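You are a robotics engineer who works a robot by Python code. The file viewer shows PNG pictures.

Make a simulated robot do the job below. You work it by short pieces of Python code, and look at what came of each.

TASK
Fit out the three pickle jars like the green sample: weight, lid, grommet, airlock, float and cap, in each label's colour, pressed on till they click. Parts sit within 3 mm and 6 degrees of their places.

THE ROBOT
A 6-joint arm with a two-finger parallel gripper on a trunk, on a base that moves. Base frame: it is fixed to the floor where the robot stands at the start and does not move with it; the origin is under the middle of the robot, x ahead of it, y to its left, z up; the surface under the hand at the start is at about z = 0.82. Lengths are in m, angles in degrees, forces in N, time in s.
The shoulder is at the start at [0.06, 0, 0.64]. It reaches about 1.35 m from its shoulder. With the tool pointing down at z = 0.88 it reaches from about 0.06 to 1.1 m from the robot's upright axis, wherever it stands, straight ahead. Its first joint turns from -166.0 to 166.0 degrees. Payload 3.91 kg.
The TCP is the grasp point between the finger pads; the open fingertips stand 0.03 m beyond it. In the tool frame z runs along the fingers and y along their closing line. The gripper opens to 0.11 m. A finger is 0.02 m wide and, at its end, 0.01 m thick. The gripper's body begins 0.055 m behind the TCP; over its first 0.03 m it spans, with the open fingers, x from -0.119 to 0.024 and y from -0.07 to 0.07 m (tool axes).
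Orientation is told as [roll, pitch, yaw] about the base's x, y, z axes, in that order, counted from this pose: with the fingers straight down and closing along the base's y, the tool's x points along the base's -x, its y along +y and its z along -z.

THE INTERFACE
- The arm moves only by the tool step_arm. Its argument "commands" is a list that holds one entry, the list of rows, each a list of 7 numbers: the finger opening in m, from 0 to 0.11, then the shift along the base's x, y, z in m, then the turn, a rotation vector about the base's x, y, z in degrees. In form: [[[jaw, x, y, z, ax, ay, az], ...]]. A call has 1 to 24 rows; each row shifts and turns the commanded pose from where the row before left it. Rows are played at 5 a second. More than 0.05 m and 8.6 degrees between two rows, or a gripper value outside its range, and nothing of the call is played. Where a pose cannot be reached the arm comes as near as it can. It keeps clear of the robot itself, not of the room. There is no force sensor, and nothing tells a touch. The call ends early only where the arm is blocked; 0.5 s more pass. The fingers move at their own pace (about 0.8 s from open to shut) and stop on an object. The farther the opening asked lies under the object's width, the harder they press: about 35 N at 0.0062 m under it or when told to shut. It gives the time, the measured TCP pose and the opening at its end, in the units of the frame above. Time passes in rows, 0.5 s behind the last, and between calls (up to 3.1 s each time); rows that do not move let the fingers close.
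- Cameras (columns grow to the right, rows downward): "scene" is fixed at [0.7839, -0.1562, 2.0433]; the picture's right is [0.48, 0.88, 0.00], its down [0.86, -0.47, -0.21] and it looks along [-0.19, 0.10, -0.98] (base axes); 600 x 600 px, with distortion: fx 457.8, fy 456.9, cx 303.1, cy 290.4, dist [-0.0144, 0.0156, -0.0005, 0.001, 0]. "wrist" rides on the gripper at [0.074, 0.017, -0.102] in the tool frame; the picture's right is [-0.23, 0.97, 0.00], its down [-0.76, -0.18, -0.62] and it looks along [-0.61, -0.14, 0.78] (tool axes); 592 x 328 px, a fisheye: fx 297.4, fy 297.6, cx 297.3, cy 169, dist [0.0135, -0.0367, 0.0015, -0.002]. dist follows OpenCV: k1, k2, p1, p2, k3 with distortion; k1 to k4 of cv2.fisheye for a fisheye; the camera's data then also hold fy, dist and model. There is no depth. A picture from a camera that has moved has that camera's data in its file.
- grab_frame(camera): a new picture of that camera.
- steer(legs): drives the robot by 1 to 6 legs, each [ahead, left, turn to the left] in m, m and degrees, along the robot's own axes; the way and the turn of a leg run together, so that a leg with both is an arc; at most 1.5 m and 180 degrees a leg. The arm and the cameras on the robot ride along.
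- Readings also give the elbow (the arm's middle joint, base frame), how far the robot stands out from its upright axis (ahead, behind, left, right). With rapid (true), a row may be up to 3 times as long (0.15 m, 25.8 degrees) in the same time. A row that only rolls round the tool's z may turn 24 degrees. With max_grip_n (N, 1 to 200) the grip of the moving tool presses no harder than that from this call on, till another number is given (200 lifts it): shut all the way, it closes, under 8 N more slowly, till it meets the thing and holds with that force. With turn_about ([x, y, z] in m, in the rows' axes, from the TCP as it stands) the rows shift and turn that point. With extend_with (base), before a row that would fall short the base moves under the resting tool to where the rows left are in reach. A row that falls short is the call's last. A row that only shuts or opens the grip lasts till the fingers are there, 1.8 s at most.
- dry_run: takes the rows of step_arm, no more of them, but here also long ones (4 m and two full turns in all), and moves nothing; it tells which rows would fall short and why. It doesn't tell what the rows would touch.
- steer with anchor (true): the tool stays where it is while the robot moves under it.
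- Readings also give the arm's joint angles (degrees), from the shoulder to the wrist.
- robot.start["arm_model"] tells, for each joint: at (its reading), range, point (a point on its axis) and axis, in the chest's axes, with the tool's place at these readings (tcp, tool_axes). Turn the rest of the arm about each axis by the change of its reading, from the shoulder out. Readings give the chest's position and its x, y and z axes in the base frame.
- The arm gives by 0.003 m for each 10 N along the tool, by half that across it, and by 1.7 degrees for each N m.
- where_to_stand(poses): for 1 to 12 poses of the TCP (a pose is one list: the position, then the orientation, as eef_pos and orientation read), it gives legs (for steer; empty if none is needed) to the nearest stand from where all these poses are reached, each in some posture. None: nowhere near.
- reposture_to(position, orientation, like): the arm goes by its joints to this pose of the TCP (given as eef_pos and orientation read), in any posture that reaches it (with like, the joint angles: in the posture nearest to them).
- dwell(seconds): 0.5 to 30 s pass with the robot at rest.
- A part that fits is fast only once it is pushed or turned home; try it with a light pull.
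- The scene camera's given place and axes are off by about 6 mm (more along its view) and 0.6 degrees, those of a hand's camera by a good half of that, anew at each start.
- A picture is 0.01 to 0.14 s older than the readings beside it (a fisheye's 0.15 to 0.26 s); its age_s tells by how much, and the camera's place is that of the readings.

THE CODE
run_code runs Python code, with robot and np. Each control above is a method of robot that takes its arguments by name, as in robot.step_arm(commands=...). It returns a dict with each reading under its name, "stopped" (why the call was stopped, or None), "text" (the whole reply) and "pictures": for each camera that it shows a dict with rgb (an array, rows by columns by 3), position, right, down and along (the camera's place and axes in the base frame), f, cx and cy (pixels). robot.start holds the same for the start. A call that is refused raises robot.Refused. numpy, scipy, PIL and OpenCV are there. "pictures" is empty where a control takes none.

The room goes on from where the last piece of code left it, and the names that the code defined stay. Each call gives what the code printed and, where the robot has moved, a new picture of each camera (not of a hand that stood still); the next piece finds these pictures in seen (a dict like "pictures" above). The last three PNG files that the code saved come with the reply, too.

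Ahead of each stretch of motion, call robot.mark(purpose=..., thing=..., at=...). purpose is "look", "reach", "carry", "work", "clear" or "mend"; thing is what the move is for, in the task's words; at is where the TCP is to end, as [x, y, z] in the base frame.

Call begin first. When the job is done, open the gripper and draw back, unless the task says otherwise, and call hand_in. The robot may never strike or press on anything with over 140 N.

Request:
begin()

```text
The code runs in /workdir/runs/start0.
time_s: 0.0
eef_pos: [0.6804, -0.1571, 1.0971]
orientation: [0.1, 0.2, 0.1]
width: 0.1101
joint angles: [14.4, 4.4, 0.0, 82.4, 0.0, 93.1, -14.3]
elbow: [0.148, -0.0224, 1.2267]
robot x, y, heading: [-0.0009, 0.0009, 0.1]
stands out: [0.803, 0.305, 0.305, 0.305]
chest position: [0.0622, -0.0002, 0.6393]
chest axes: [[1.0, 0.0, -0.0033], [0.0, 1.0, 0.0006], [0.0033, -0.0006, 1.0]]
at 0 s; pictures: scene, wrist
```

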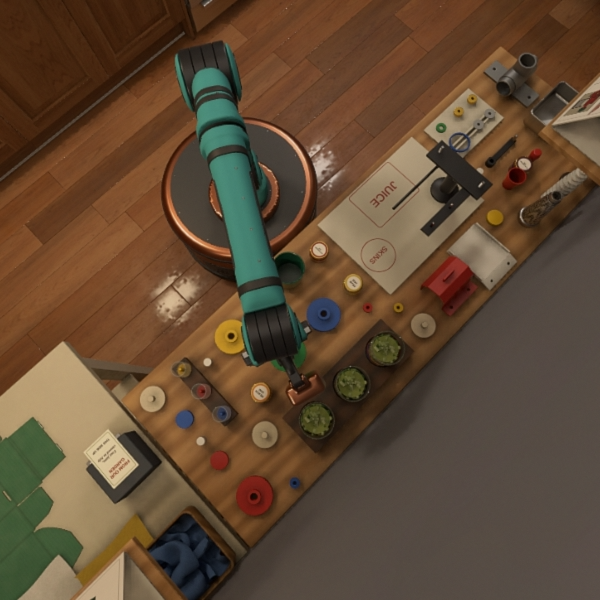

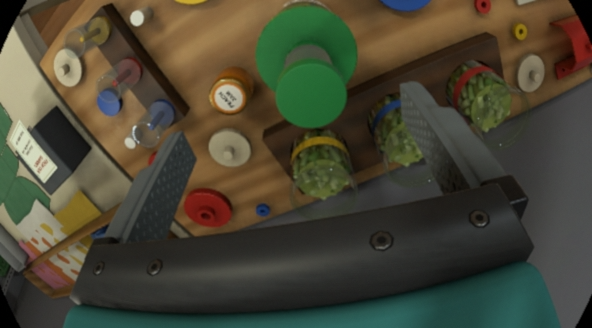

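```python
import numpy as np, cv2, json
from PIL import Image
s=robot.start
for k,v in s.items():
    if k!='pictures': print(k, v)
for c,p in s['pictures'].items():
    print(c,{k:(v if k!='rgb' else v.shape) for k,v in p.items()})
sc=s['pictures']['scene']['rgb']; wr=s['pictures']['wrist']['rgb']
Image.fromarray(sc[230:560,120:460]).resize((1360,1320),Image.BICUBIC).save('a.png')
Image.fromarray(wr).resize((1776,984),Image.BICUBIC).save('b.png')
```

```text
stopped None
text time_s: 0.0
eef_pos: [0.6804, -0.1571, 1.0971]
orientation: [0.1, 0.2, 0.1]
width: 0.1101
joint angles: [14.4, 4.4, 0.0, 82.4, 0.0, 93.1, -14.3]
elbow: [0.148, -0.0224, 1.2267]
robot x, y, heading: [-0.0009, 0.0009, 0.1]
stands out: [0.803, 0.305, 0.305, 0.305]
chest position: [0.0622, -0.0002, 0.6393]
chest axes: [[1.0, 0.0, -0.0033], [0.0, 1.0, 0.0006], [0.0033, -0.0006, 1.0]]
time_s 0.0
eef_pos [0.6804, -0.1571, 1.0971]
orientation [0.1, 0.2, 0.1]
width 0.1101
joint angles [14.4, 4.4, 0.0, 82.4, 0.0, 93.1, -14.3]
elbow [0.148, -0.0224, 1.2267]
robot x, y, heading [-0.0009, 0.0009, 0.1]
stands out [0.803, 0.305, 0.305, 0.305]
chest position [0.0622, -0.0002, 0.6393]
chest axes [[1.0, 0.0, -0.0033], [0.0, 1.0, 0.0006], [0.0033, -0.0006, 1.0]]
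arm_model {'at': [14.35, 4.41, 0.0, 82.37, 0.03, 93.09, -14.35], 'range': [[-164.0, 164.0], [-84.0, 118.0], [0.0, 0.0], [2.0, 147.0], [-164.0, 164.0], [-115.0, 115.0], [-172.0, 172.0]], 'point': [[-0.0016, 0.0003, -0.1493], [-0.0021, 0.0004, 0.0007], [0.0105, -0.0029, 0.1781], [0.0848, -0.022, 0.5885], [0.2515, -0.0647, 0.6451], [0.6113, -0.1567, 0.6672], [0.6117, -0.1568, 0.5972]], 'axis': [[0.0033, -0.0006, -1.0], [0.2479, 0.9688, 0.0002], [0.0, 0.0, 0.0], [0.2479, 0.9688, 0.0002], [0.9671, -0.2475, 0.0595], [0.2479, 0.9688, 0.0007], [0.0057, -0.0007, -1.0]], 'slides': [False, False, False, False, False, False, False], 'tcp': [0.6125, -0.1569, 0.4622], 'tool_axes': [[-1.0, 0.0001, -0.0057], [0.0001, 1.0, -0.0007], [0.0057, -0.0007, -1.0]]}
scene {'position': array([ 0.7839, -0.1562,  2.0433]), 'right': array([0.4806, 0.8769, 0.    ]), 'down': array([ 0.8572, -0.4698, -0.2111]), 'along': array([-0.1851,  0.1014, -0.9775]), 'f': 457.8, 'cx': 303.1, 'cy': 290.4, 'fy': 456.9, 'dist': array([-0.0144,  0.0156, -0.0005,  0.001 ,  0.    ]), 'model': 'radial', 'age_s': 0.021, 'rgb': (600, 600, 3)}
wrist {'position': array([ 0.6045, -0.1405,  1.1992]), 'right': array([0.2253, 0.9743, 0.0016]), 'down': array([ 0.762 , -0.1772,  0.6229]), 'along': array([ 0.6071, -0.1391, -0.7823]), 'f': 297.4, 'cx': 297.3, 'cy': 169.0, 'fy': 297.6, 'dist': array([ 0.0135, -0.0367,  0.0015, -0.002 ]), 'model': 'fisheye', 'age_s': 0.203, 'rgb': (328, 592, 3)}
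at 0 s; pictures: a.png, b.png
```

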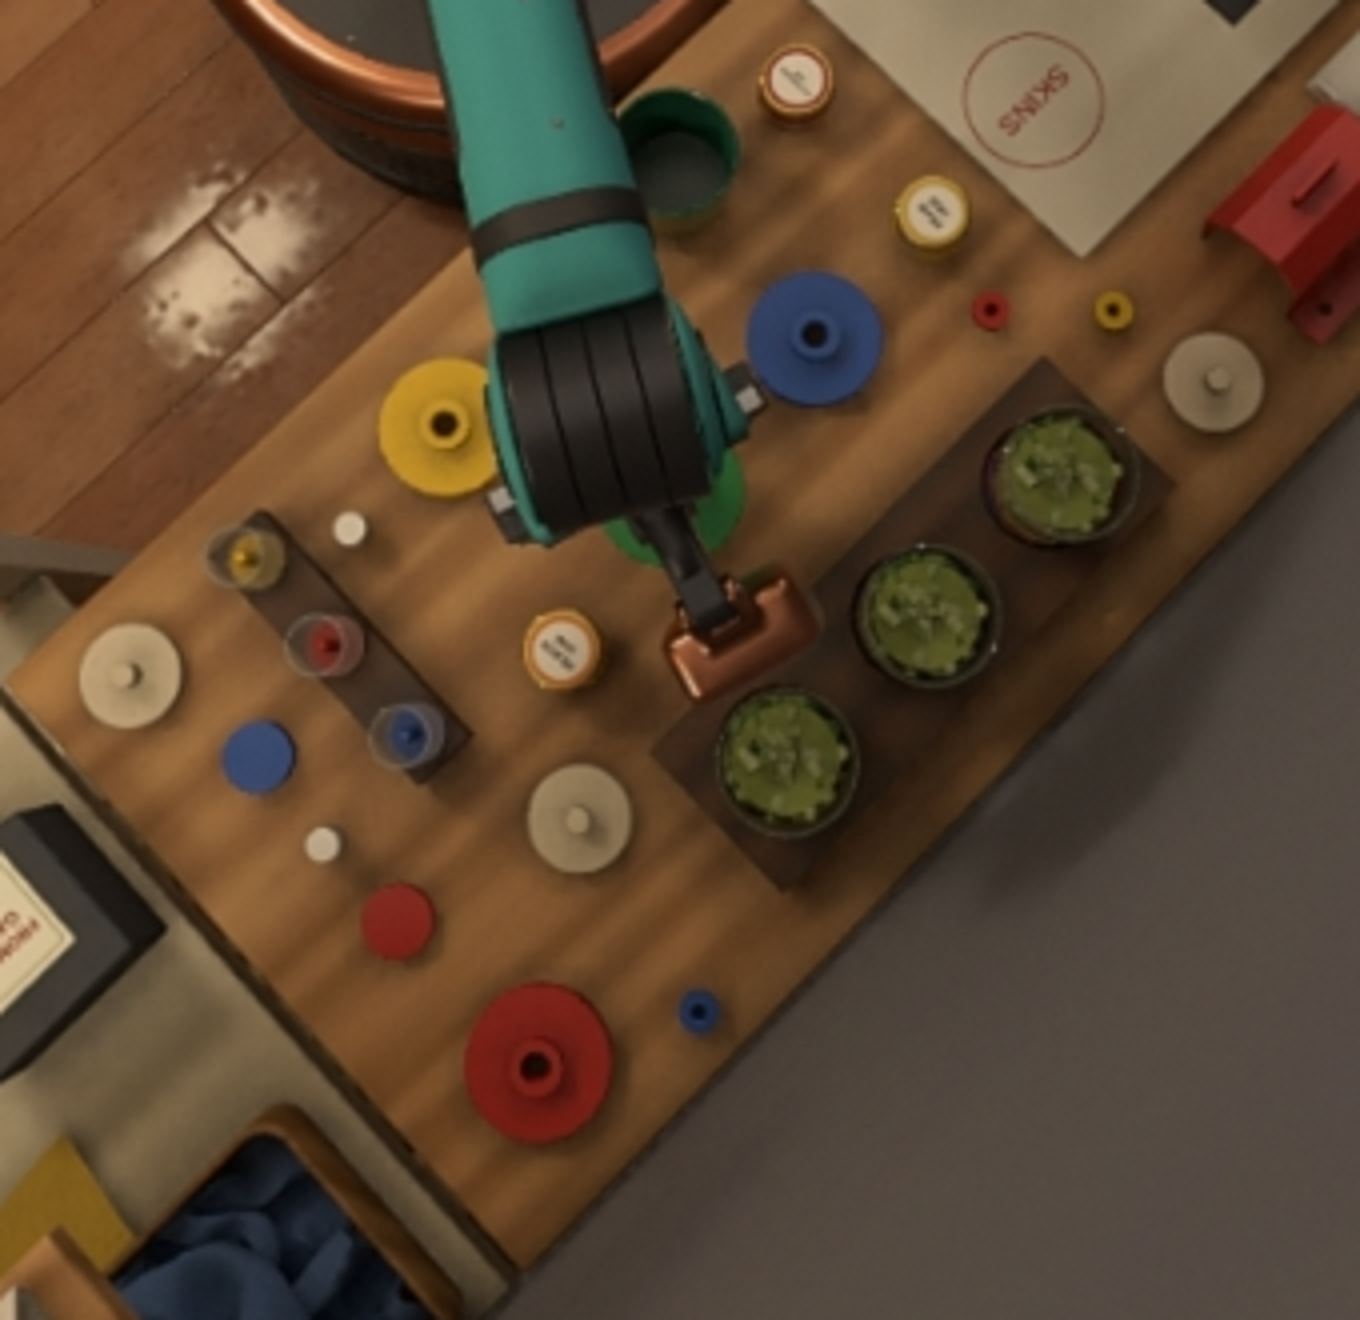

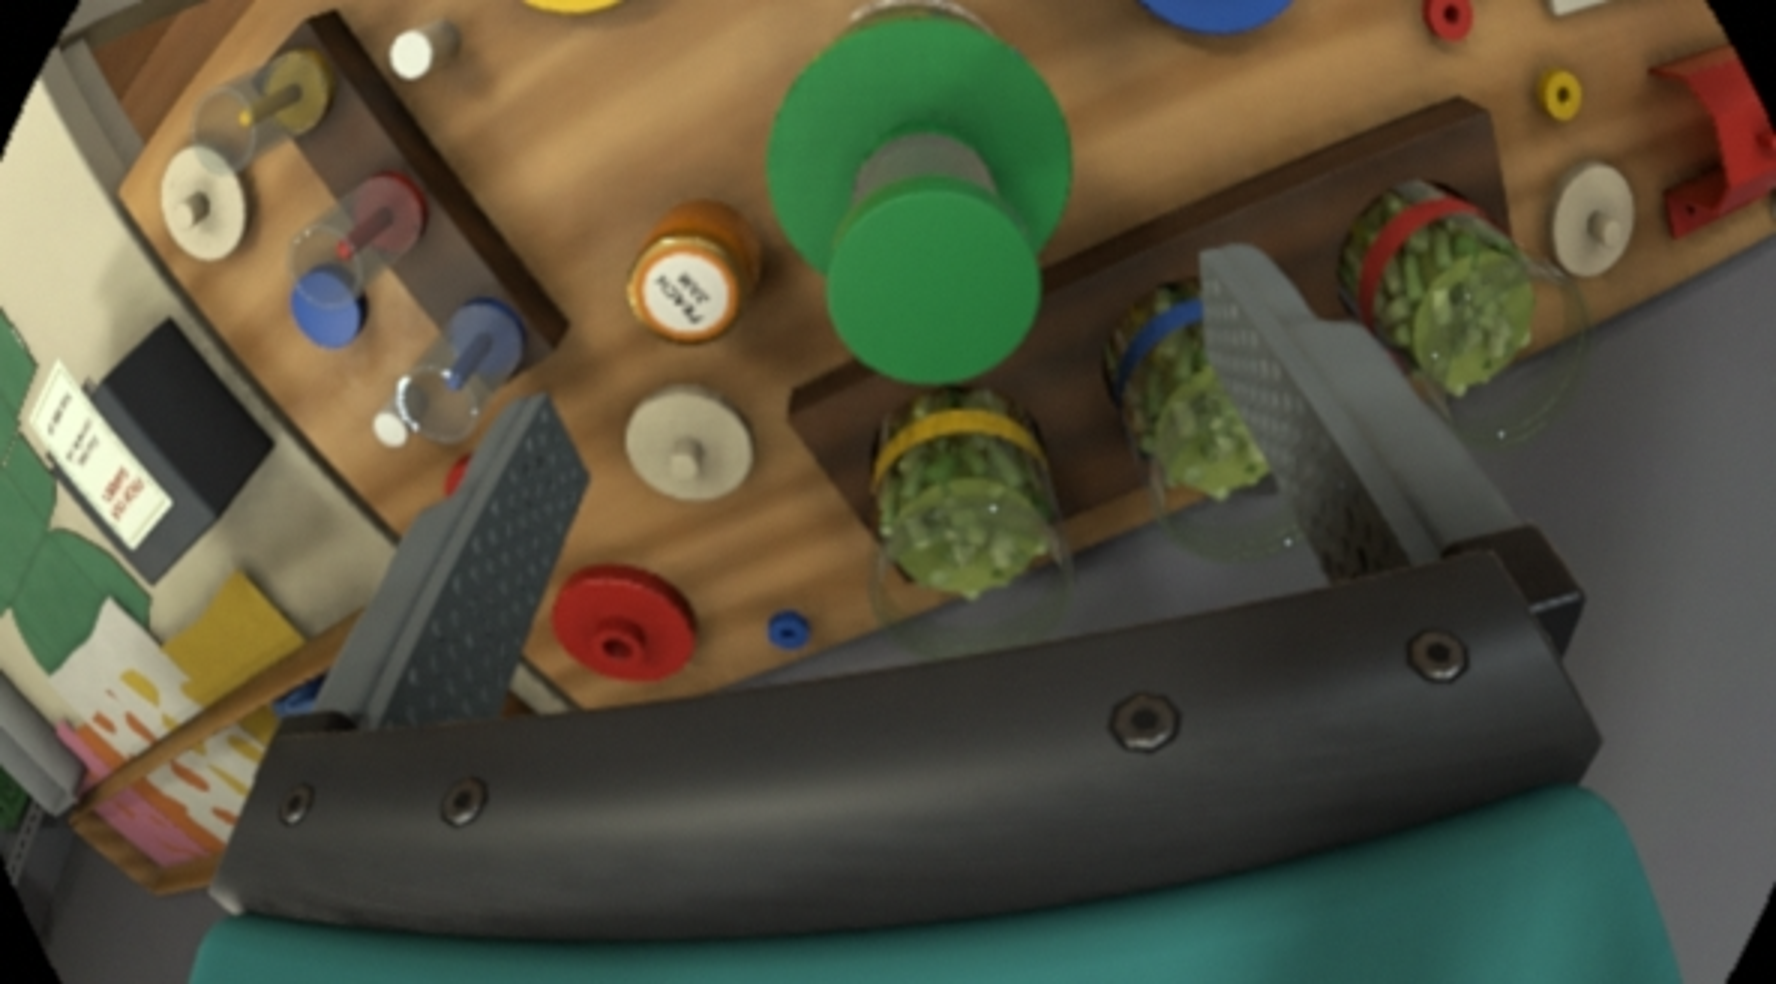

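```python
from scipy.spatial.transform import Rotation as Rot
from scipy.optimize import least_squares
def camR(p): return np.array([p['right'],p['down'],p['along']],float).T
def ray(p,uv):
    uv=np.array(uv,float).reshape(-1,1,2)
    K=np.array([[p['f'],0,p['cx']],[0,p['fy'],p['cy']],[0,0,1]])
    if p['model']=='fisheye':
        x=(uv[:,0,0]-p['cx'])/p['f']; y=(uv[:,0,1]-p['cy'])/p['fy']
        rd=np.hypot(x,y)+1e-12; th=rd.copy(); k=p['dist']
        for i in range(20):
            th=rd/(1+k[0]*th**2+k[1]*th**4+k[2]*th**6+k[3]*th**8)
        d=np.c_[np.sin(th)*x/rd,np.sin(th)*y/rd,np.cos(th)]
    else:
        n=cv2.undistortPoints(uv,K,np.array(p['dist'])).reshape(-1,2)
        d=np.c_[n,np.ones(len(n))]
    d=d@camR(p).T
    return d/np.linalg.norm(d,axis=1)[:,None]
def proj(p,X):
    X=np.array(X,float).reshape(-1,3)
    c=(X-p['position'])@camR(p)
    if p['model']=='fisheye':
        r=np.hypot(c[:,0],c[:,1])+1e-12; th=np.arctan2(r,c[:,2]); k=p['dist']
        rd=th*(1+k[0]*th**2+k[1]*th**4+k[2]*th**6+k[3]*th**8)
        return np.c_[p['f']*rd*c[:,0]/r+p['cx'],p['fy']*rd*c[:,1]/r+p['cy']]
    x=c[:,0]/c[:,2]; y=c[:,1]/c[:,2]; k1,k2,p1,p2,k3=p['dist']; r2=x*x+y*y
    f=1+k1*r2+k2*r2**2+k3*r2**3
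    return np.c_[p['f']*(x*f+2*p1*x*y+p2*(r2+2*x*x))+p['cx'],p['fy']*(y*f+p1*(r2+2*y*y)+2*p2*x*y)+p['cy']]
def onz(p,uv,z):
    d=ray(p,uv); t=(z-p['position'][2])/d[:,2]
    return p['position']+d*t[:,None]
def tri(obs):
    A=np.zeros((3,3));b=np.zeros(3)
    for p,uv in obs:
        d=ray(p,uv)[0];M=np.eye(3)-np.outer(d,d);A+=M;b+=M@p['position']
    X=np.linalg.solve(A,b)
    return X,[np.round(proj(p,X)[0]-uv,1) for p,uv in obs]
np.set_printoptions(precision=4,suppress=True,linewidth=160)
S0=s['pictures']['scene'];W0=s['pictures']['wrist']
sa=lambda u,v:((u+.5)/4-.5+120,(v+.5)/4-.5+230)
wb=lambda u,v:((u+.5)/3-.5,(v+.5)/3-.5)
P={'w1knob':((578,820),(685,465)),'w2knob':((125,676),(190,213)),'w3knob':((1218,380),(1608,236)),
'redlid':((536,1067),(617,647)),'bluegrom':((699,1012),(788,632)),'redgrom':((990,310),(1450,15)),'yelgrom':((1113,311),(1562,95)),
'float1':((349,528),(411,54)),'float2':((322,845),(390,429)),'bluecap':((258,757),(326,310)),'jam':((562,650),(685,292)),
'alY':((240,556),(245,118)),'alR':((325,646),(343,250)),'alB':((408,735),(452,382)),
'tray1':((652,750),(790,408)),'tray2':((1045,356),(1485,112)),'rack1':((470,737),(555,350)),'rack2':((258,510),(308,18)),'tablecorner':((5,688),(120,190)),
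'jarY':((787,762),(970,575)),'jarR':((1063,476),(1505,350))}
for k,(a,b) in P.items():
    print(k,*tri([(S0,sa(*a)),(W0,wb(*b))]))
for k,a in {'yellid':(444,425),'bluelid':(815,335),'redcap':(397,922),'jarB':(928,616),'green':(675,492),'mug':(678,150)}.items():
    print(k,onz(S0,sa(*a),0.83),onz(S0,sa(*a),0.95))
print(onz(S0,(494,217),0.83))
Image.fromarray(sc[30:330,330:600]).resize((1080,1200),Image.BICUBIC).save('a.png')
```

```text
w1knob [ 0.8347 -0.2991  0.838 ] [array([-0.9,  0. ]), array([1.4, 0.2])]
w2knob [ 0.6146 -0.5112  0.8417] [array([-0.9, -1.1]), array([1.3, 1.5])]
w3knob [0.7904 0.2057 0.8402] [array([ 0. , -0.5]), array([-0.5,  0.6])]
redlid [ 0.9507 -0.3899  0.8419] [array([-1.3, -0. ]), array([1.6, 0.3])]
bluegrom [ 0.974  -0.2883  0.8263] [array([-1. ,  0.2]), array([1.3, 0.1])]
redgrom [0.6754 0.1002 0.8271] [array([ 0. , -0.7]), array([-0.6,  1.1])]
yelgrom [0.7156 0.1726 0.8277] [array([ 0. , -0.9]), array([-0.7,  1.1])]
float1 [ 0.6002 -0.3426  0.8475] [array([-1. , -0.9]), array([1.6, 1.8])]
float2 [ 0.7691 -0.446   0.8467] [array([-1.3, -0.6]), array([1.9, 0.9])]
bluecap [ 0.7002 -0.4623  0.8282] [array([-1.2, -0.8]), array([1.7, 1.2])]
jam [ 0.737  -0.2579  0.8583] [array([-1.1, -0.1]), array([2.2, 0.5])]
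alY [ 0.5901 -0.402   0.8949] [array([-0.9, -1.1]), array([1.5, 2. ])]
alR [ 0.6635 -0.3815  0.893 ] [array([-1.6, -1.1]), array([2.8, 2.1])]
alB [ 0.7363 -0.3616  0.8907] [array([-1.7, -0.7]), array([3. , 1.4])]
tray1 [ 0.8199 -0.2388  0.8295] [array([-1. ,  0.2]), array([1.7, 0.1])]
tray2 [0.7212 0.1146 0.8355] [array([ 0.1, -0.5]), array([-0.6,  0.7])]
rack1 [ 0.7555 -0.336   0.8405] [array([-1.3, -0.3]), array([2.2, 0.8])]
rack2 [ 0.5605 -0.3895  0.8441] [array([-0.8, -1.1]), array([1.2, 1.9])]
tablecorner [ 0.5775 -0.5919  0.8137] [array([-1.3, -1.9]), array([1.6, 2.3])]
jarY [ 0.8621 -0.1648  0.9224] [array([-0.5,  0.2]), array([ 1. , -0.1])]
jarR [0.7936 0.0675 0.9277] [array([ 0.4, -1.2]), array([-1.9,  1.5])]
yellid [[ 0.5702 -0.2587  0.83  ]] [[ 0.5913 -0.2486  0.95  ]]
bluelid [[ 0.6357 -0.013   0.83  ]] [[ 0.6503 -0.0272  0.95  ]]
redcap [[ 0.8362 -0.4268  0.83  ]] [[ 0.831  -0.4001  0.95  ]]
jarB [[ 0.8325 -0.0392  0.83  ]] [[ 0.8277 -0.0508  0.95  ]]
green [[ 0.6829 -0.1452  0.83  ]] [[ 0.6929 -0.1463  0.95  ]]
mug [[ 0.4784 -0.0325  0.83  ]] [[ 0.5086 -0.0447  0.95  ]]
[[0.6266 0.5419 0.83  ]]
at 0 s; pictures: a.png
```

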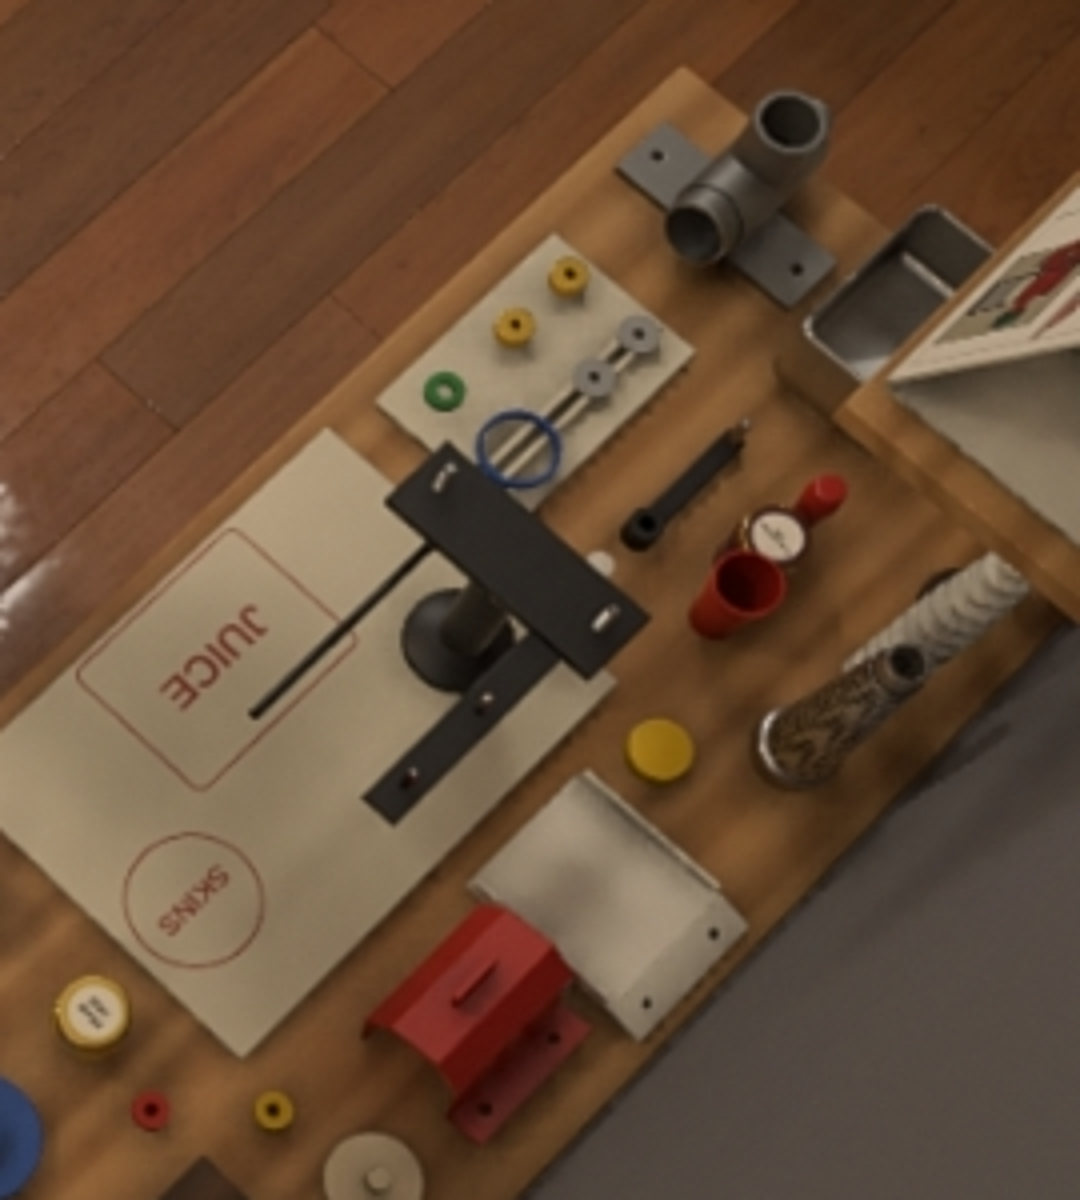

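```python
D0=np.diag([-1.,1,-1])
def Rtool(o): return Rot.from_euler('xyz',o,degrees=True).as_matrix()@D0
R0=Rtool(s['orientation']);p0=np.array(s['eef_pos'])
tc=R0.T@(W0['position']-p0);Rc=R0.T@camR(W0)
print(tc,'\n',Rc.T)
CT=dict(W0);CT.update(position=tc,right=Rc[:,0],down=Rc[:,1],along=Rc[:,2])
def crop(p,box,sc_,pts=None,gamma=1.0,grid=None):
    im=p['rgb'] if isinstance(p,dict) else p
    x0,y0,x1,y1=[int(v) for v in box];x0=max(x0,0);y0=max(y0,0);x1=min(x1,im.shape[1]);y1=min(y1,im.shape[0])
    c=im[y0:y1,x0:x1].astype(np.float32)/255
    c=cv2.resize(c,None,fx=sc_,fy=sc_,interpolation=cv2.INTER_CUBIC).clip(0,1)**gamma
    c=np.ascontiguousarray((c*255).astype(np.uint8))
    if pts is not None:
        cols=[(255,0,255),(0,255,255),(255,255,0),(255,255,255),(255,60,0),(0,255,0)]
        for i,ps in enumerate(pts):
            for u,v in np.array(ps).reshape(-1,2):
                cv2.circle(c,(int(round(((u-x0+.5)*sc_-.5)*4)),int(round(((v-y0+.5)*sc_-.5)*4))),6,cols[i%6],-1,cv2.LINE_AA,2)
    if grid:
        for u in range((x0//grid+1)*grid,x1,grid):
            X=int((u-x0+.5)*sc_);cv2.line(c,(X,0),(X,8),(255,255,255),1);cv2.putText(c,str(u),(X-12,22),0,.4,(255,255,255),1)
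        for v in range((y0//grid+1)*grid,y1,grid):
            Y=int((v-y0+.5)*sc_);cv2.line(c,(0,Y),(8,Y),(255,255,255),1);cv2.putText(c,str(v),(10,Y+4),0,.4,(255,255,255),1)
    return c
def save(n,*ims):
    h=max(i.shape[0] for i in ims)
    Image.fromarray(np.hstack([np.pad(i,((0,h-i.shape[0]),(0,4),(0,0))) for i in ims])).save(n)
fp=[[x,y,z] for x in(-.01,.01) for y in(-.055,.055) for z in np.arange(.03,-.05,-.01)]
fo=[[x,y,.03] for x in(-.01,.01) for y in(-.065,.065)]
save('a.png',crop(W0,(90,110,220,260),6,[proj(CT,fp),proj(CT,fo)],.7,10),crop(W0,(385,65,535,215),6,[proj(CT,fp),proj(CT,fo)],.7,10))
save('b.png',crop(W0,(240,0,400,230),5,None,.7,10),crop(S0,(285,320,420,450),8,None,.7,10))
```

```text
[ 0.0762  0.0169 -0.1018] 
 [[-0.227   0.9739 -0.0007]
 [-0.7595 -0.1774 -0.6259]
 [-0.6096 -0.1415  0.7799]]
at 0 s; pictures: a.png, b.png
```

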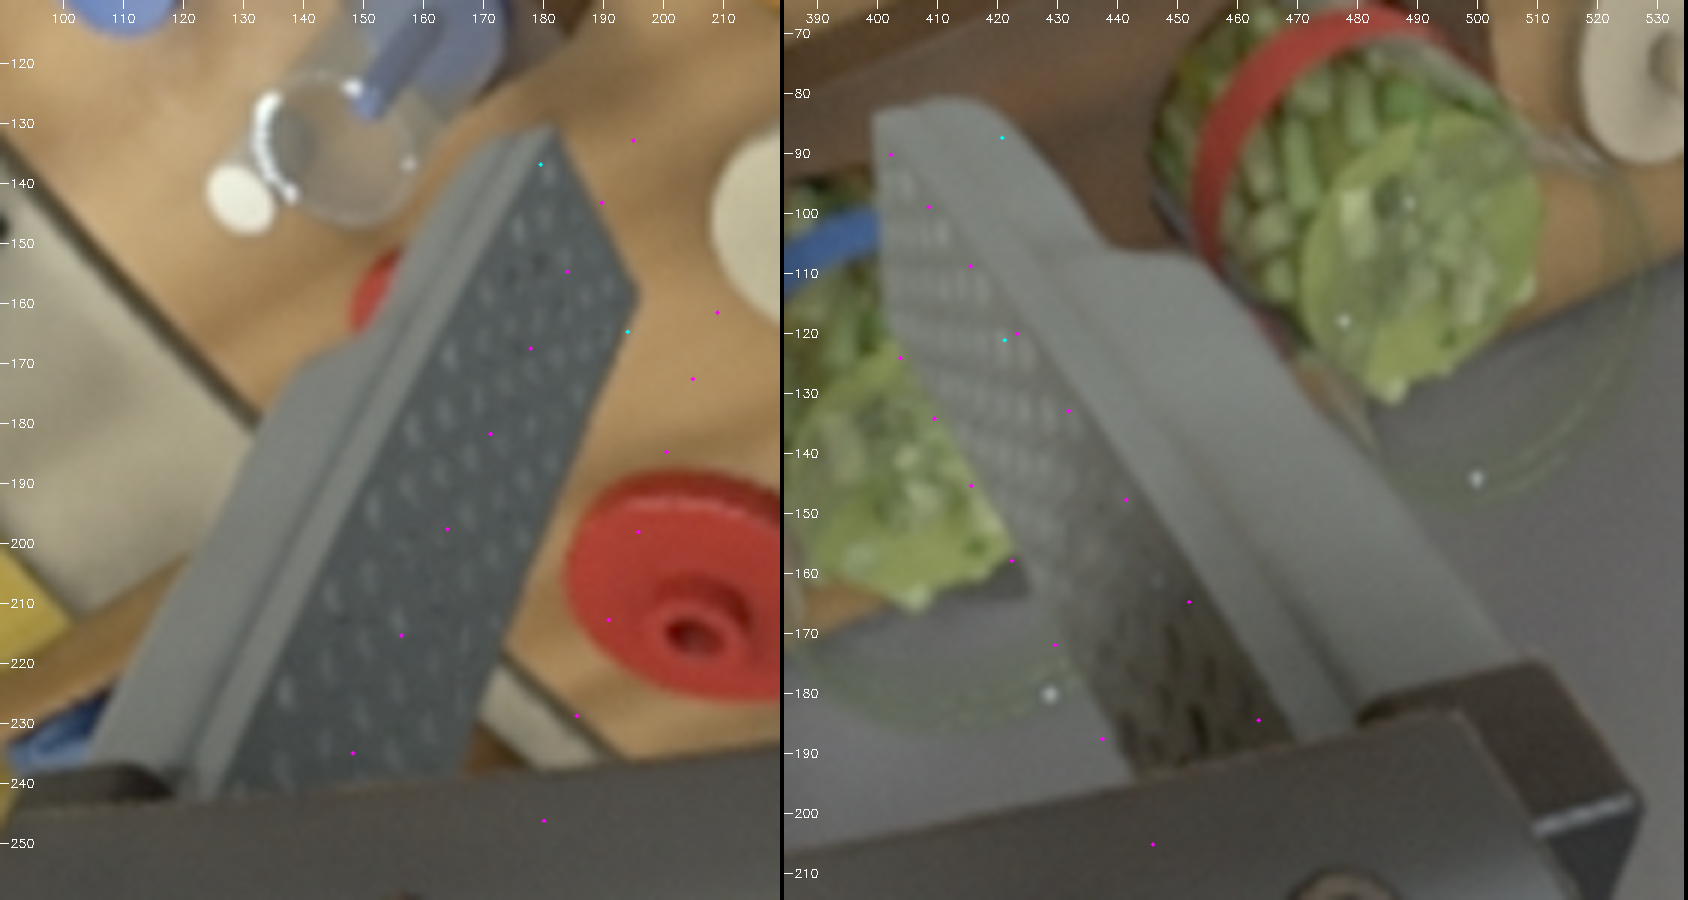

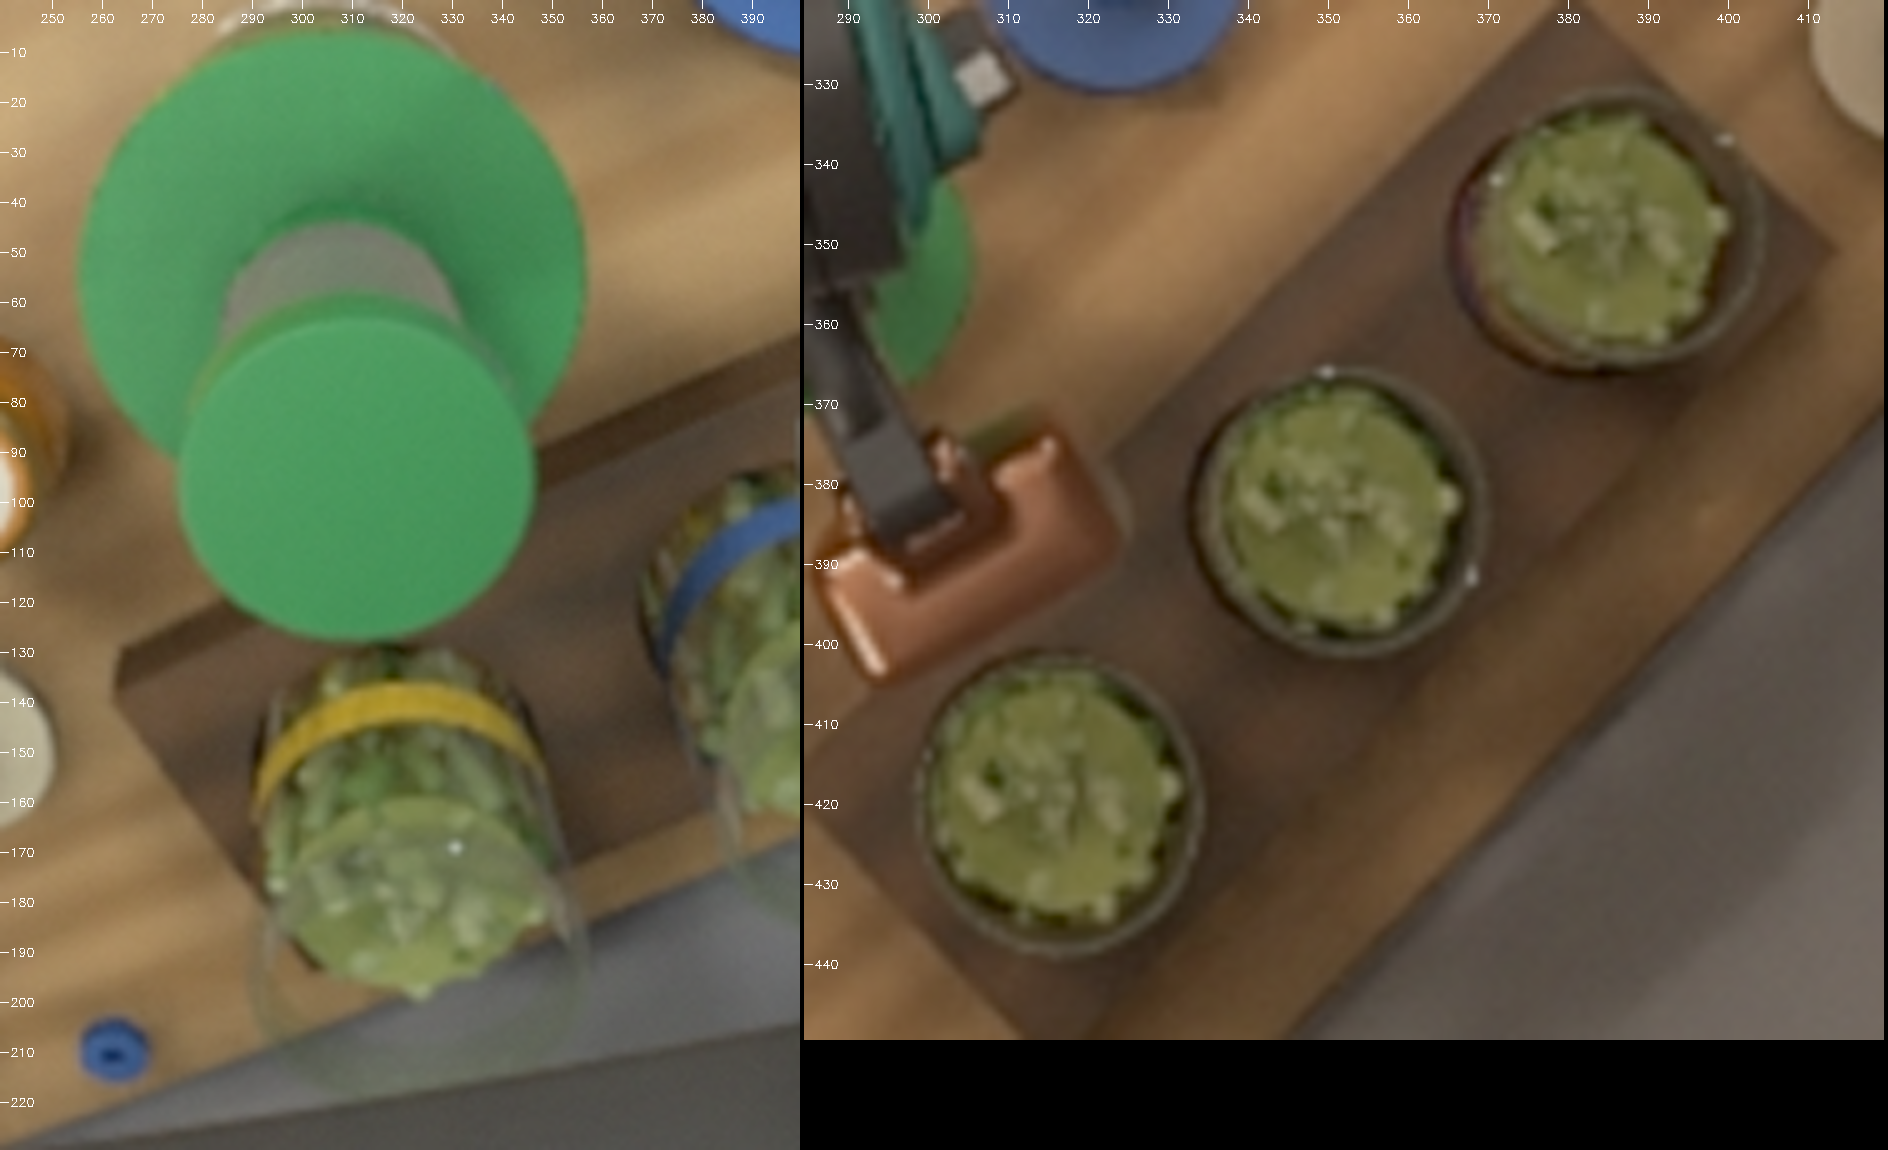

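```python
from scipy.ndimage import map_coordinates, gaussian_filter
def circ(c,r,ang=None,n=48):
    a=np.linspace(0,2*np.pi,n,endpoint=False) if ang is None else np.radians(ang)
    return np.array(c)+r*np.c_[np.cos(a),np.sin(a),0*a]
def samp(im,uv):
    return np.stack([map_coordinates(im[...,k].astype(np.float32),[uv[...,1],uv[...,0]],order=3,mode='nearest',prefilter=False) for k in range(3)],-1)
def edges(p,X,X2,w=3,thr=4,wt=None):
    # X: points on the curve, X2: points slightly along the curve
    uv=proj(p,X);t=proj(p,X2)-uv;t/=np.linalg.norm(t,axis=1)[:,None];n=np.c_[t[:,1],-t[:,0]]
    ss=np.arange(-w-.5,w+.51,.125)
    pr=sum(samp(p['rgb'],uv[:,None]+ss[None,:,None]*n[:,None]+k*t[:,None]) for k in(-1,0,1))/3
    g=(pr[:,8:]-pr[:,:-8]); g=np.linalg.norm(g,axis=2) if wt is None else np.abs(g@np.array(wt,float))
    sm=ss[4:-4];i=g.argmax(1);ok=(g.max(1)>thr)&(i>0)&(i<len(sm)-1)
    H,Wd=p['rgb'].shape[:2];ok&=(uv[:,0]>2)&(uv[:,0]<Wd-3)&(uv[:,1]>2)&(uv[:,1]<H-3)
    return (uv+sm[i][:,None]*n)[ok]
def cedges(p,c,r,ang=None,w=3,thr=4,wt=None):
    ang=np.arange(0,360,6.) if ang is None else np.array(ang,float)
    return edges(p,circ(c,r,ang),circ(c,r,ang+.5),w,thr,wt)
def cres(p,E,c,r):
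    # pixel distance of edge points E from the projected circle
    Q=onz(p,E,c[2]);a=np.degrees(np.arctan2(Q[:,1]-c[1],Q[:,0]-c[0]))
    u=proj(p,circ(c,r,a));t=proj(p,circ(c,r,a+.5))-u;t/=np.linalg.norm(t,axis=1)[:,None]
    d=E-u;return d[:,0]*t[:,1]-d[:,1]*t[:,0]
def fitc(views,c,r,fix='',ws=(4,2.5,1.5),thr=4,wt=None):
    x=np.r_[c,r].astype(float);fr=[i for i,k in enumerate('xyzr') if k not in fix]
    for w in ws:
        Es=[cedges(p,x[:3],x[3],a,w,thr,wt) for p,a in views]
        def f(y):
            z=x.copy();z[fr]=y
            return np.concatenate([cres(p,E,z[:3],z[3]) for (p,a),E in zip(views,Es)])
        o=least_squares(f,x[fr],loss='cauchy',f_scale=.4,x_scale=.001);x[fr]=o.x
    return x,Es,np.median(np.abs(o.fun))
ov=[]
for k,uv,z,r in [('bluelid',sa(815,338),.836,.046),('redlid',sa(538,1062),.836,.046),('yellid',sa(447,428),.836,.046),('w1',sa(580,818),.828,.033),('w2',sa(131,675),.828,.033),('w3',sa(1213,383),.828,.033),
  ('bluecap',sa(258,757),.83,.024),('redcap',sa(397,922),.83,.024),('yelcap',(494.5,217),.83,.024),('bg',sa(699,1012),.828,.013),('rg',sa(990,310),.828,.013),('yg',sa(1113,311),.828,.013),('f1',sa(349,528),.85,.011),('f2',sa(322,845),.85,.011),
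  ('jY',(316.3,419.5),.96,.042),('jB',(352.5,383.5),.96,.042),('jR',(387,347.5),.96,.042)]:
    x,Es,e=fitc([(S0,None)],onz(S0,uv,z)[0],r,'z',ws=(2,1.5));print(k,x,round(e,2));ov.append(Es[0])
x,Es,e=fitc([(W0,np.r_[50:310:5])],onz(W0,(306,56),.965)[0],.045,'z');print('greenlid',x,e);o2=[Es[0]]
x,Es,e=fitc([(W0,np.r_[50:310:5]),(S0,np.r_[10:100:5])],x[:3],x[3],'');print('greenlid',x,e);ov.append(Es[1])
x,Es,e=fitc([(W0,None)],onz(W0,(311,95),1.04)[0],.024,'z');print('greencap',x,e);o2.append(Es[0])
for z in (1.03,1.04,1.05,1.06):print(fitc([(W0,None)],onz(W0,(311,95),z)[0],.024*(1.2-z)/.16,'z')[0])
save('a.png',crop(S0,(120,280,460,530),5,ov));save('b.png',crop(W0,(240,0,400,230),5,o2,.7,10))
```

```text
bluelid [ 0.6367 -0.0149  0.836   0.0448] 0.11
redlid [ 0.9507 -0.3867  0.836   0.045 ] 0.13
yellid [ 0.5725 -0.2569  0.836   0.0449] 0.1
w1 [ 0.8355 -0.2972  0.828   0.0327] 0.12
w2 [ 0.6172 -0.5115  0.828   0.0326] 0.03
w3 [0.7907 0.2053 0.828  0.0327] 0.01
bluecap [ 0.7029 -0.4612  0.83    0.0219] 0.12
redcap [ 0.8355 -0.4277  0.83    0.0218] 0.15
yelcap [0.6269 0.5441 0.83   0.0222] 0.01
bg [ 0.974  -0.2856  0.828   0.0127] 0.12
rg [0.6779 0.0984 0.828  0.0133] 0.12
yg [0.7171 0.1721 0.828  0.0122] 0.04
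f1 [ 0.6039 -0.3411  0.85    0.0099] 0.02
f2 [ 0.7717 -0.4428  0.85    0.0099] 0.02
jY [ 0.8564 -0.1618  0.96    0.0414] 0.38
jB [ 0.8274 -0.0526  0.96    0.0393] 0.25
jR [0.7953 0.0612 0.96   0.0391] 0.38
greenlid [ 0.6565 -0.1467  0.965   0.0268] 0.11472676120295847
greenlid [ 0.6692 -0.1482  0.9082  0.0334] 0.24061229998367178
greencap [ 0.676  -0.149   1.04    0.0221] 0.39632804353542256
[ 0.6805 -0.1495  1.03    0.0235]
[ 0.676  -0.149   1.04    0.0221]
[ 0.6716 -0.1484  1.05    0.0207]
[ 0.6671 -0.1479  1.06    0.0193]
at 0 s; pictures: a.png, b.png
```

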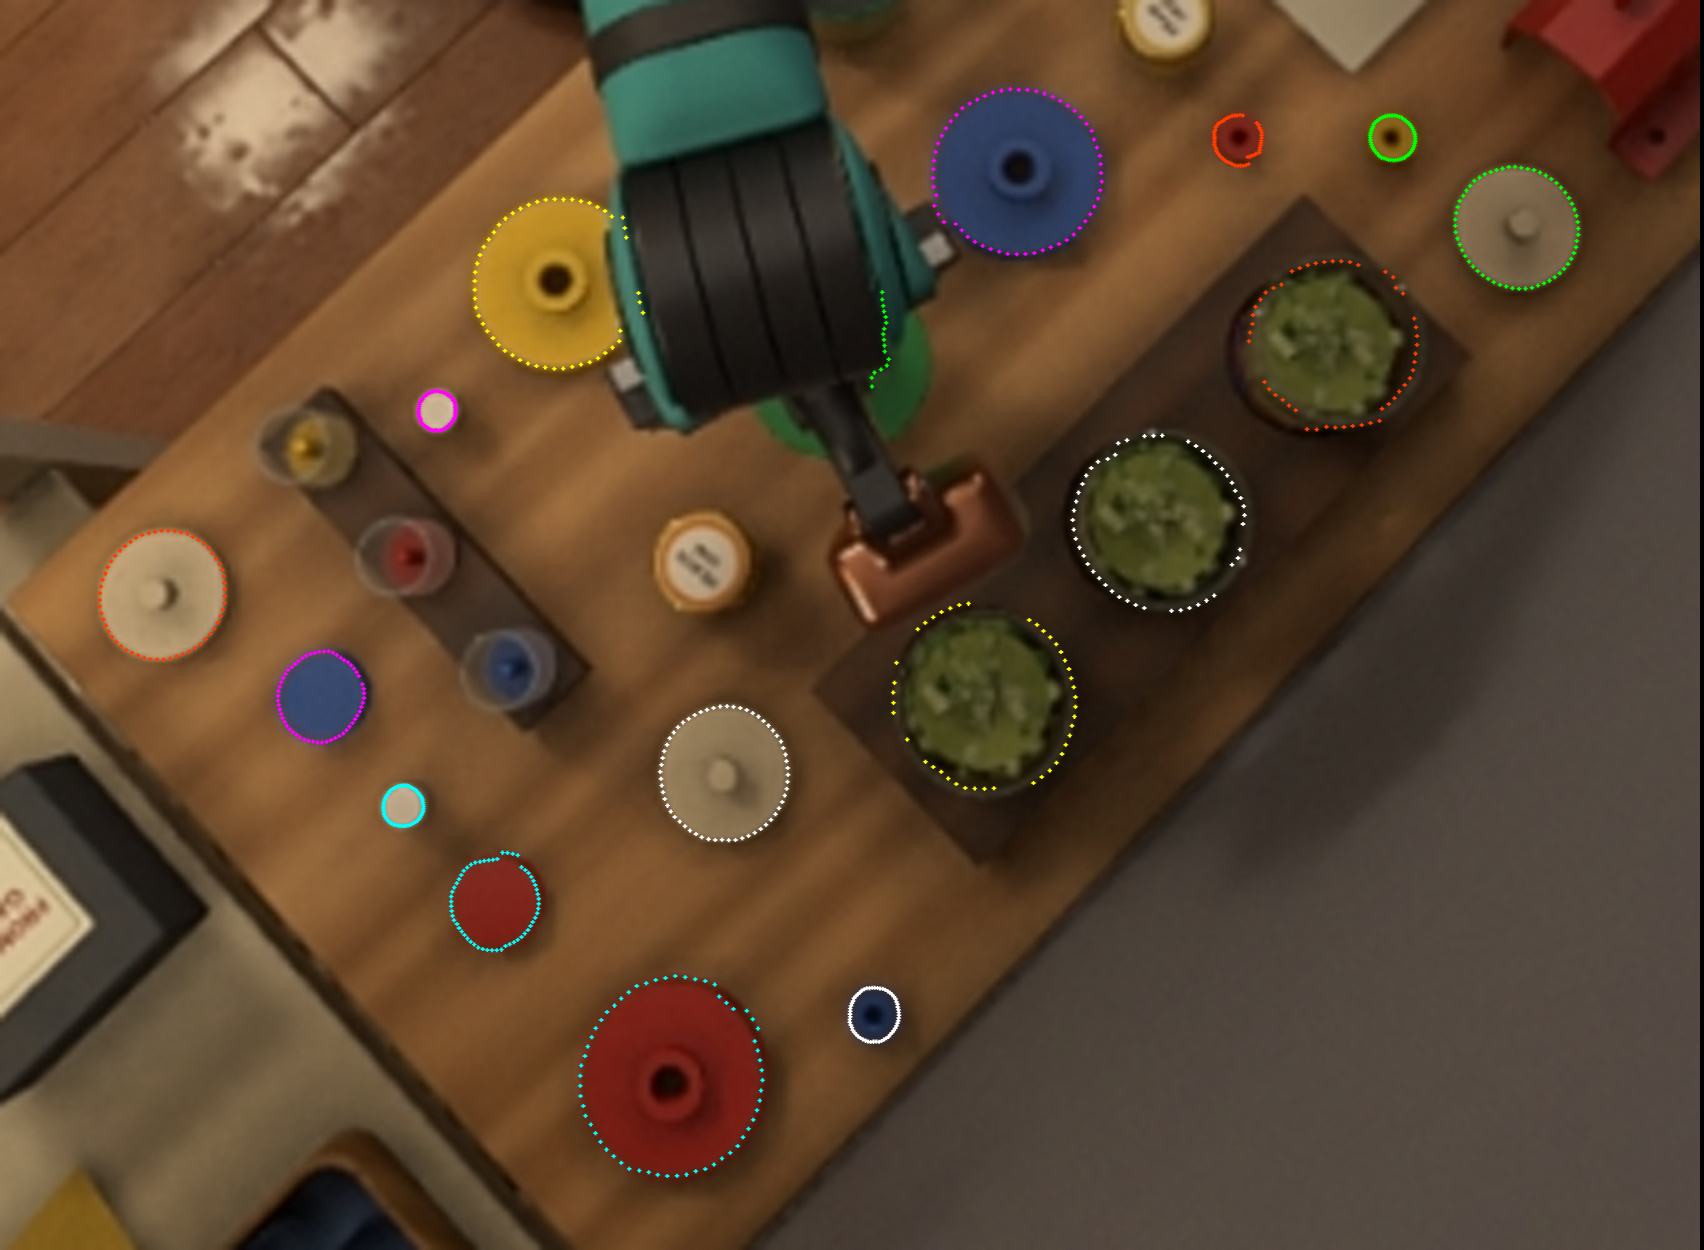

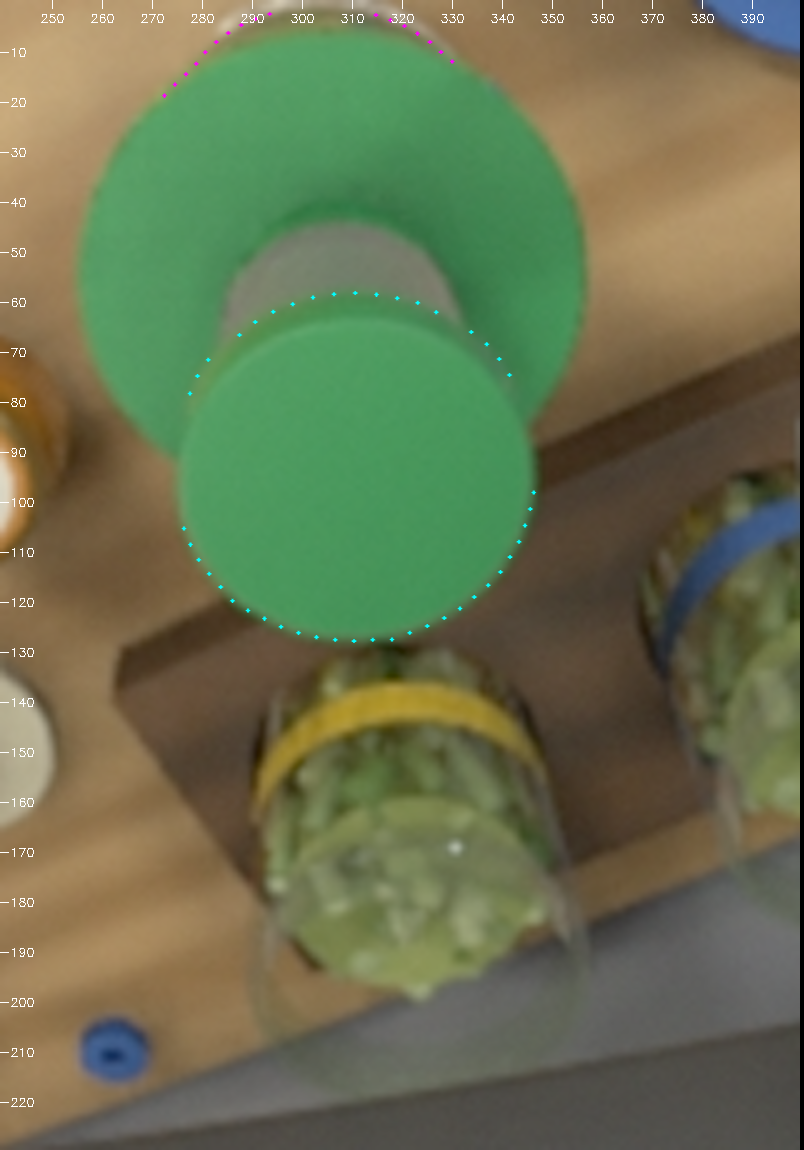

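```python
LOG=[];WP=[];SP=[S0]
ST=dict(p=np.array(s['eef_pos'],float),R=Rot.identity(),jaw=0.11)
def keep(r,tag=''):
    e=dict(tag=tag,pos=np.array(r['eef_pos']),ori=np.array(r['orientation']),w=r['width'],cp=ST['p'].copy(),cR=ST['R'],jaw=ST['jaw'],j=r.get('joint angles'),t=r['time_s'])
    LOG.append(e)
    if 'wrist' in r['pictures']:
        p=dict(r['pictures']['wrist']);p['e']=e;WP.append(p)
    if 'scene' in r['pictures']: SP.append(r['pictures']['scene'])
    return e
keep(s,'start')
def yawR(y): return y if isinstance(y,Rot) else Rot.from_euler('z',y,degrees=True)
def plan(wps,v=.045,wmax=8.0,rnd=.03,vend=None,acc=.016):
    # wps: list of (pos, yaw or None, jaw or None); rounded corners, eased speed
    P=[ST['p'].copy()];Rs=[ST['R']];J=[ST['jaw']]
    for w in wps:
        P.append(np.array(w[0],float));Rs.append(Rs[-1] if len(w)<2 or w[1] is None else yawR(w[1]));J.append(J[-1] if len(w)<3 or w[2] is None else w[2])
    rv=[np.zeros(3)]
    for a,b in zip(Rs[:-1],Rs[1:]): rv.append(rv[-1]+(b*a.inv()).as_rotvec(degrees=True))
    k=v/wmax
    Q=np.c_[np.array(P),np.array(rv)*k,J]
    nrm=lambda d:np.maximum(np.linalg.norm(d[...,:3],axis=-1),np.linalg.norm(d[...,3:6],axis=-1))+1e-9
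    pts=[Q[0]]
    for i in range(1,len(Q)-1):
        a=Q[i-1]-Q[i];b=Q[i+1]-Q[i];r=min(rnd,nrm(a)*.5,nrm(b)*.5)
        A=Q[i]+a/nrm(a)*r;B=Q[i]+b/nrm(b)*r
        for t in np.linspace(0,1,9):pts.append((1-t)**2*A+2*t*(1-t)*Q[i]+t*t*B)
    pts.append(Q[-1]);pts=np.array(pts);L=np.r_[0,np.cumsum(nrm(np.diff(pts,axis=0)))]
    n=1
    while True:
        i=np.arange(n);sp=np.minimum(v,np.minimum(acc*(i+1),(acc*(n-i) if vend is None else vend+acc*.7*(n-1-i))))
        if sp.sum()>=L[-1]-1e-9:break
        n+=1
    u=np.cumsum(sp)/sp.sum()*L[-1]
    T=np.array([np.interp(u,L,pts[:,c]) for c in range(7)]).T
    out=[(t[:3],Rot.from_rotvec(t[3:6]/k,degrees=True)*Rs[0],float(t[6])) for t in T]
    out[-1]=(P[-1],Rs[-1],J[-1])
    return out
def torows(T):
    p,R=ST['p'],ST['R'];rows=[]
    for q,Rn,j in T:
        rows.append([float(np.clip(j,0,.11)),*map(float,q-p),*map(float,(Rn*R.inv()).as_rotvec(degrees=True))]);p,R=q,Rn
    return rows
def play(T,tag='',**kw):
    for i in range(0,len(T),24):
        t=T[i:i+24];r=robot.step_arm(commands=[torows(t)],**kw)
        ST.update(p=t[-1][0].copy(),R=t[-1][1],jaw=t[-1][2])
        if not r['pictures']:
            r['pictures']={}
        e=keep(r,tag)
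        print(f"[{len(WP)-1}] {tag} t={e['t']} rows={len(t)} pos={e['pos']} dev_mm={np.round((e['pos']-e['cp'])*1e3,1)} ori={e['ori']} w={e['w']} j={e['j']}",r['stopped'] or '')
        if r['stopped']: print(r['text']);break
    return r
def go(wps,tag='',grip=None,**kw):
    return play(plan(wps,**kw),tag,**({} if grip is None else dict(max_grip_n=grip)))
robot.mark(purpose='reach',thing='weight',at=[0.835,-0.297,0.857])
r=go([((0.76,-0.24,1.09),5,.07),((0.80,-0.28,1.03),10,.05)],'w1 in')
print(r['text'],list(r['pictures']))
```

```text
[0] w1 in t=2.9 rows=7 pos=[ 0.7979 -0.2802  1.0304] dev_mm=[-2.1 -0.2  0.4] ori=[-0.2  0.   9.9] w=0.0504 j=[20.8, 19.1, 0.0, 70.0, -0.2, 90.6, -30.7] 
time_s: 2.9
eef_pos: [0.7979, -0.2802, 1.0304]
orientation: [-0.2, 0.0, 9.9]
width: 0.0504
joint angles: [20.8, 19.1, 0.0, 70.0, -0.2, 90.6, -30.7]
elbow: [0.2799, -0.0861, 1.1873]
joints allow a turn about the tool's z of: [200.0, -140.0]
robot x, y, heading: [-0.0009, 0.0009, 0.1]
stands out: [0.925, 0.305, 0.305, 0.34]
chest position: [0.0617, -0.0009, 0.6408]
chest axes: [[1.0, 0.0, -0.0044], [0.0, 1.0, 0.0013], [0.0044, -0.0013, 1.0]] []
at 3 s; pictures: scene, wrist
```

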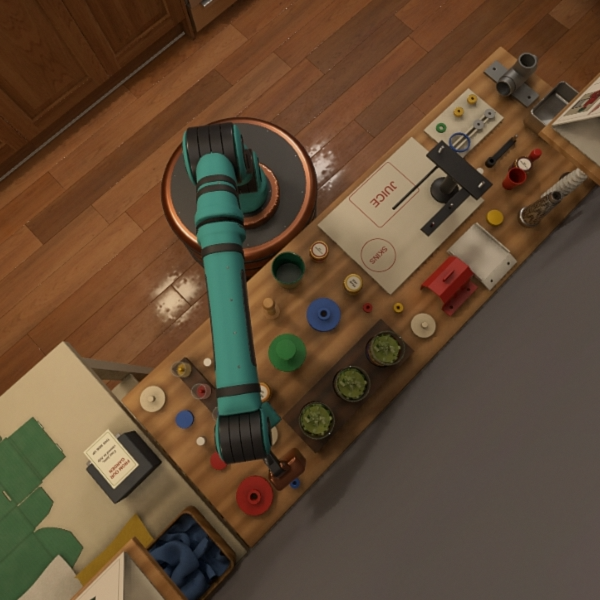

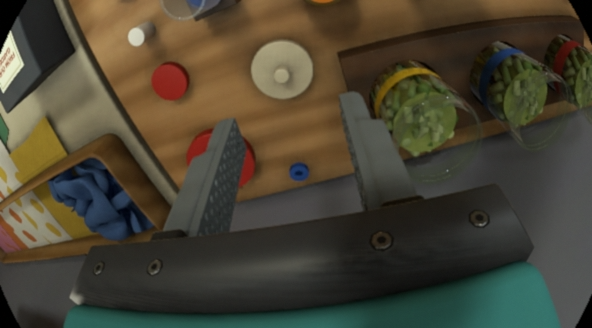

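```python
def snap(scene=True):
    r=robot.grab_frame(camera='wrist');p=dict(r['pictures']['wrist']);p['e']=LOG[-1];WP.append(p)
    if scene: SP.append(robot.grab_frame(camera='scene')['pictures']['scene'])
    e=LOG[-1];R=Rtool(e['ori'])
    print('pic',len(WP)-1,'cam in tool',R.T@(p['position']-e['pos']),np.round((Rot.from_matrix(R.T@camR(p))*Rot.from_matrix(Rc).inv()).as_rotvec(degrees=True),2))
    return p
p=snap()
print({k:v for k,v in seen['wrist'].items() if k!='rgb'});print({k:v for k,v in p.items() if k not in('rgb','e')})
print(robot.grab_frame(camera='wrist')['text'])
save('a.png',crop(p,(110,0,592,240),4,None,.75,20))
save('b.png',crop(SP[-1],(430,120,540,240),8,None,.75,10),crop(SP[-1],(240,240,350,380),7,None,.75,10))
```

```text
pic 1 cam in tool [ 0.0731  0.0172 -0.1034] [-0.05  0.2  -0.02]
{'position': array([ 0.7229, -0.2755,  1.1337]), 'right': array([ 0.0559,  0.9984, -0.0027]), 'down': array([ 0.7806, -0.042 ,  0.6237]), 'along': array([ 0.6225, -0.0369, -0.7817]), 'f': 297.4, 'cx': 297.3, 'cy': 169.0, 'fy': 297.6, 'dist': array([ 0.0135, -0.0367,  0.0015, -0.002 ]), 'model': 'fisheye', 'age_s': 0.189}
{'position': array([ 0.7229, -0.2755,  1.1337]), 'right': array([ 0.0559,  0.9984, -0.0027]), 'down': array([ 0.7806, -0.042 ,  0.6237]), 'along': array([ 0.6225, -0.0369, -0.7817]), 'f': 297.4, 'cx': 297.3, 'cy': 169.0, 'fy': 297.6, 'dist': array([ 0.0135, -0.0367,  0.0015, -0.002 ]), 'model': 'fisheye', 'age_s': 0.189}
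taken
at 3 s; pictures: a.png, b.png
```

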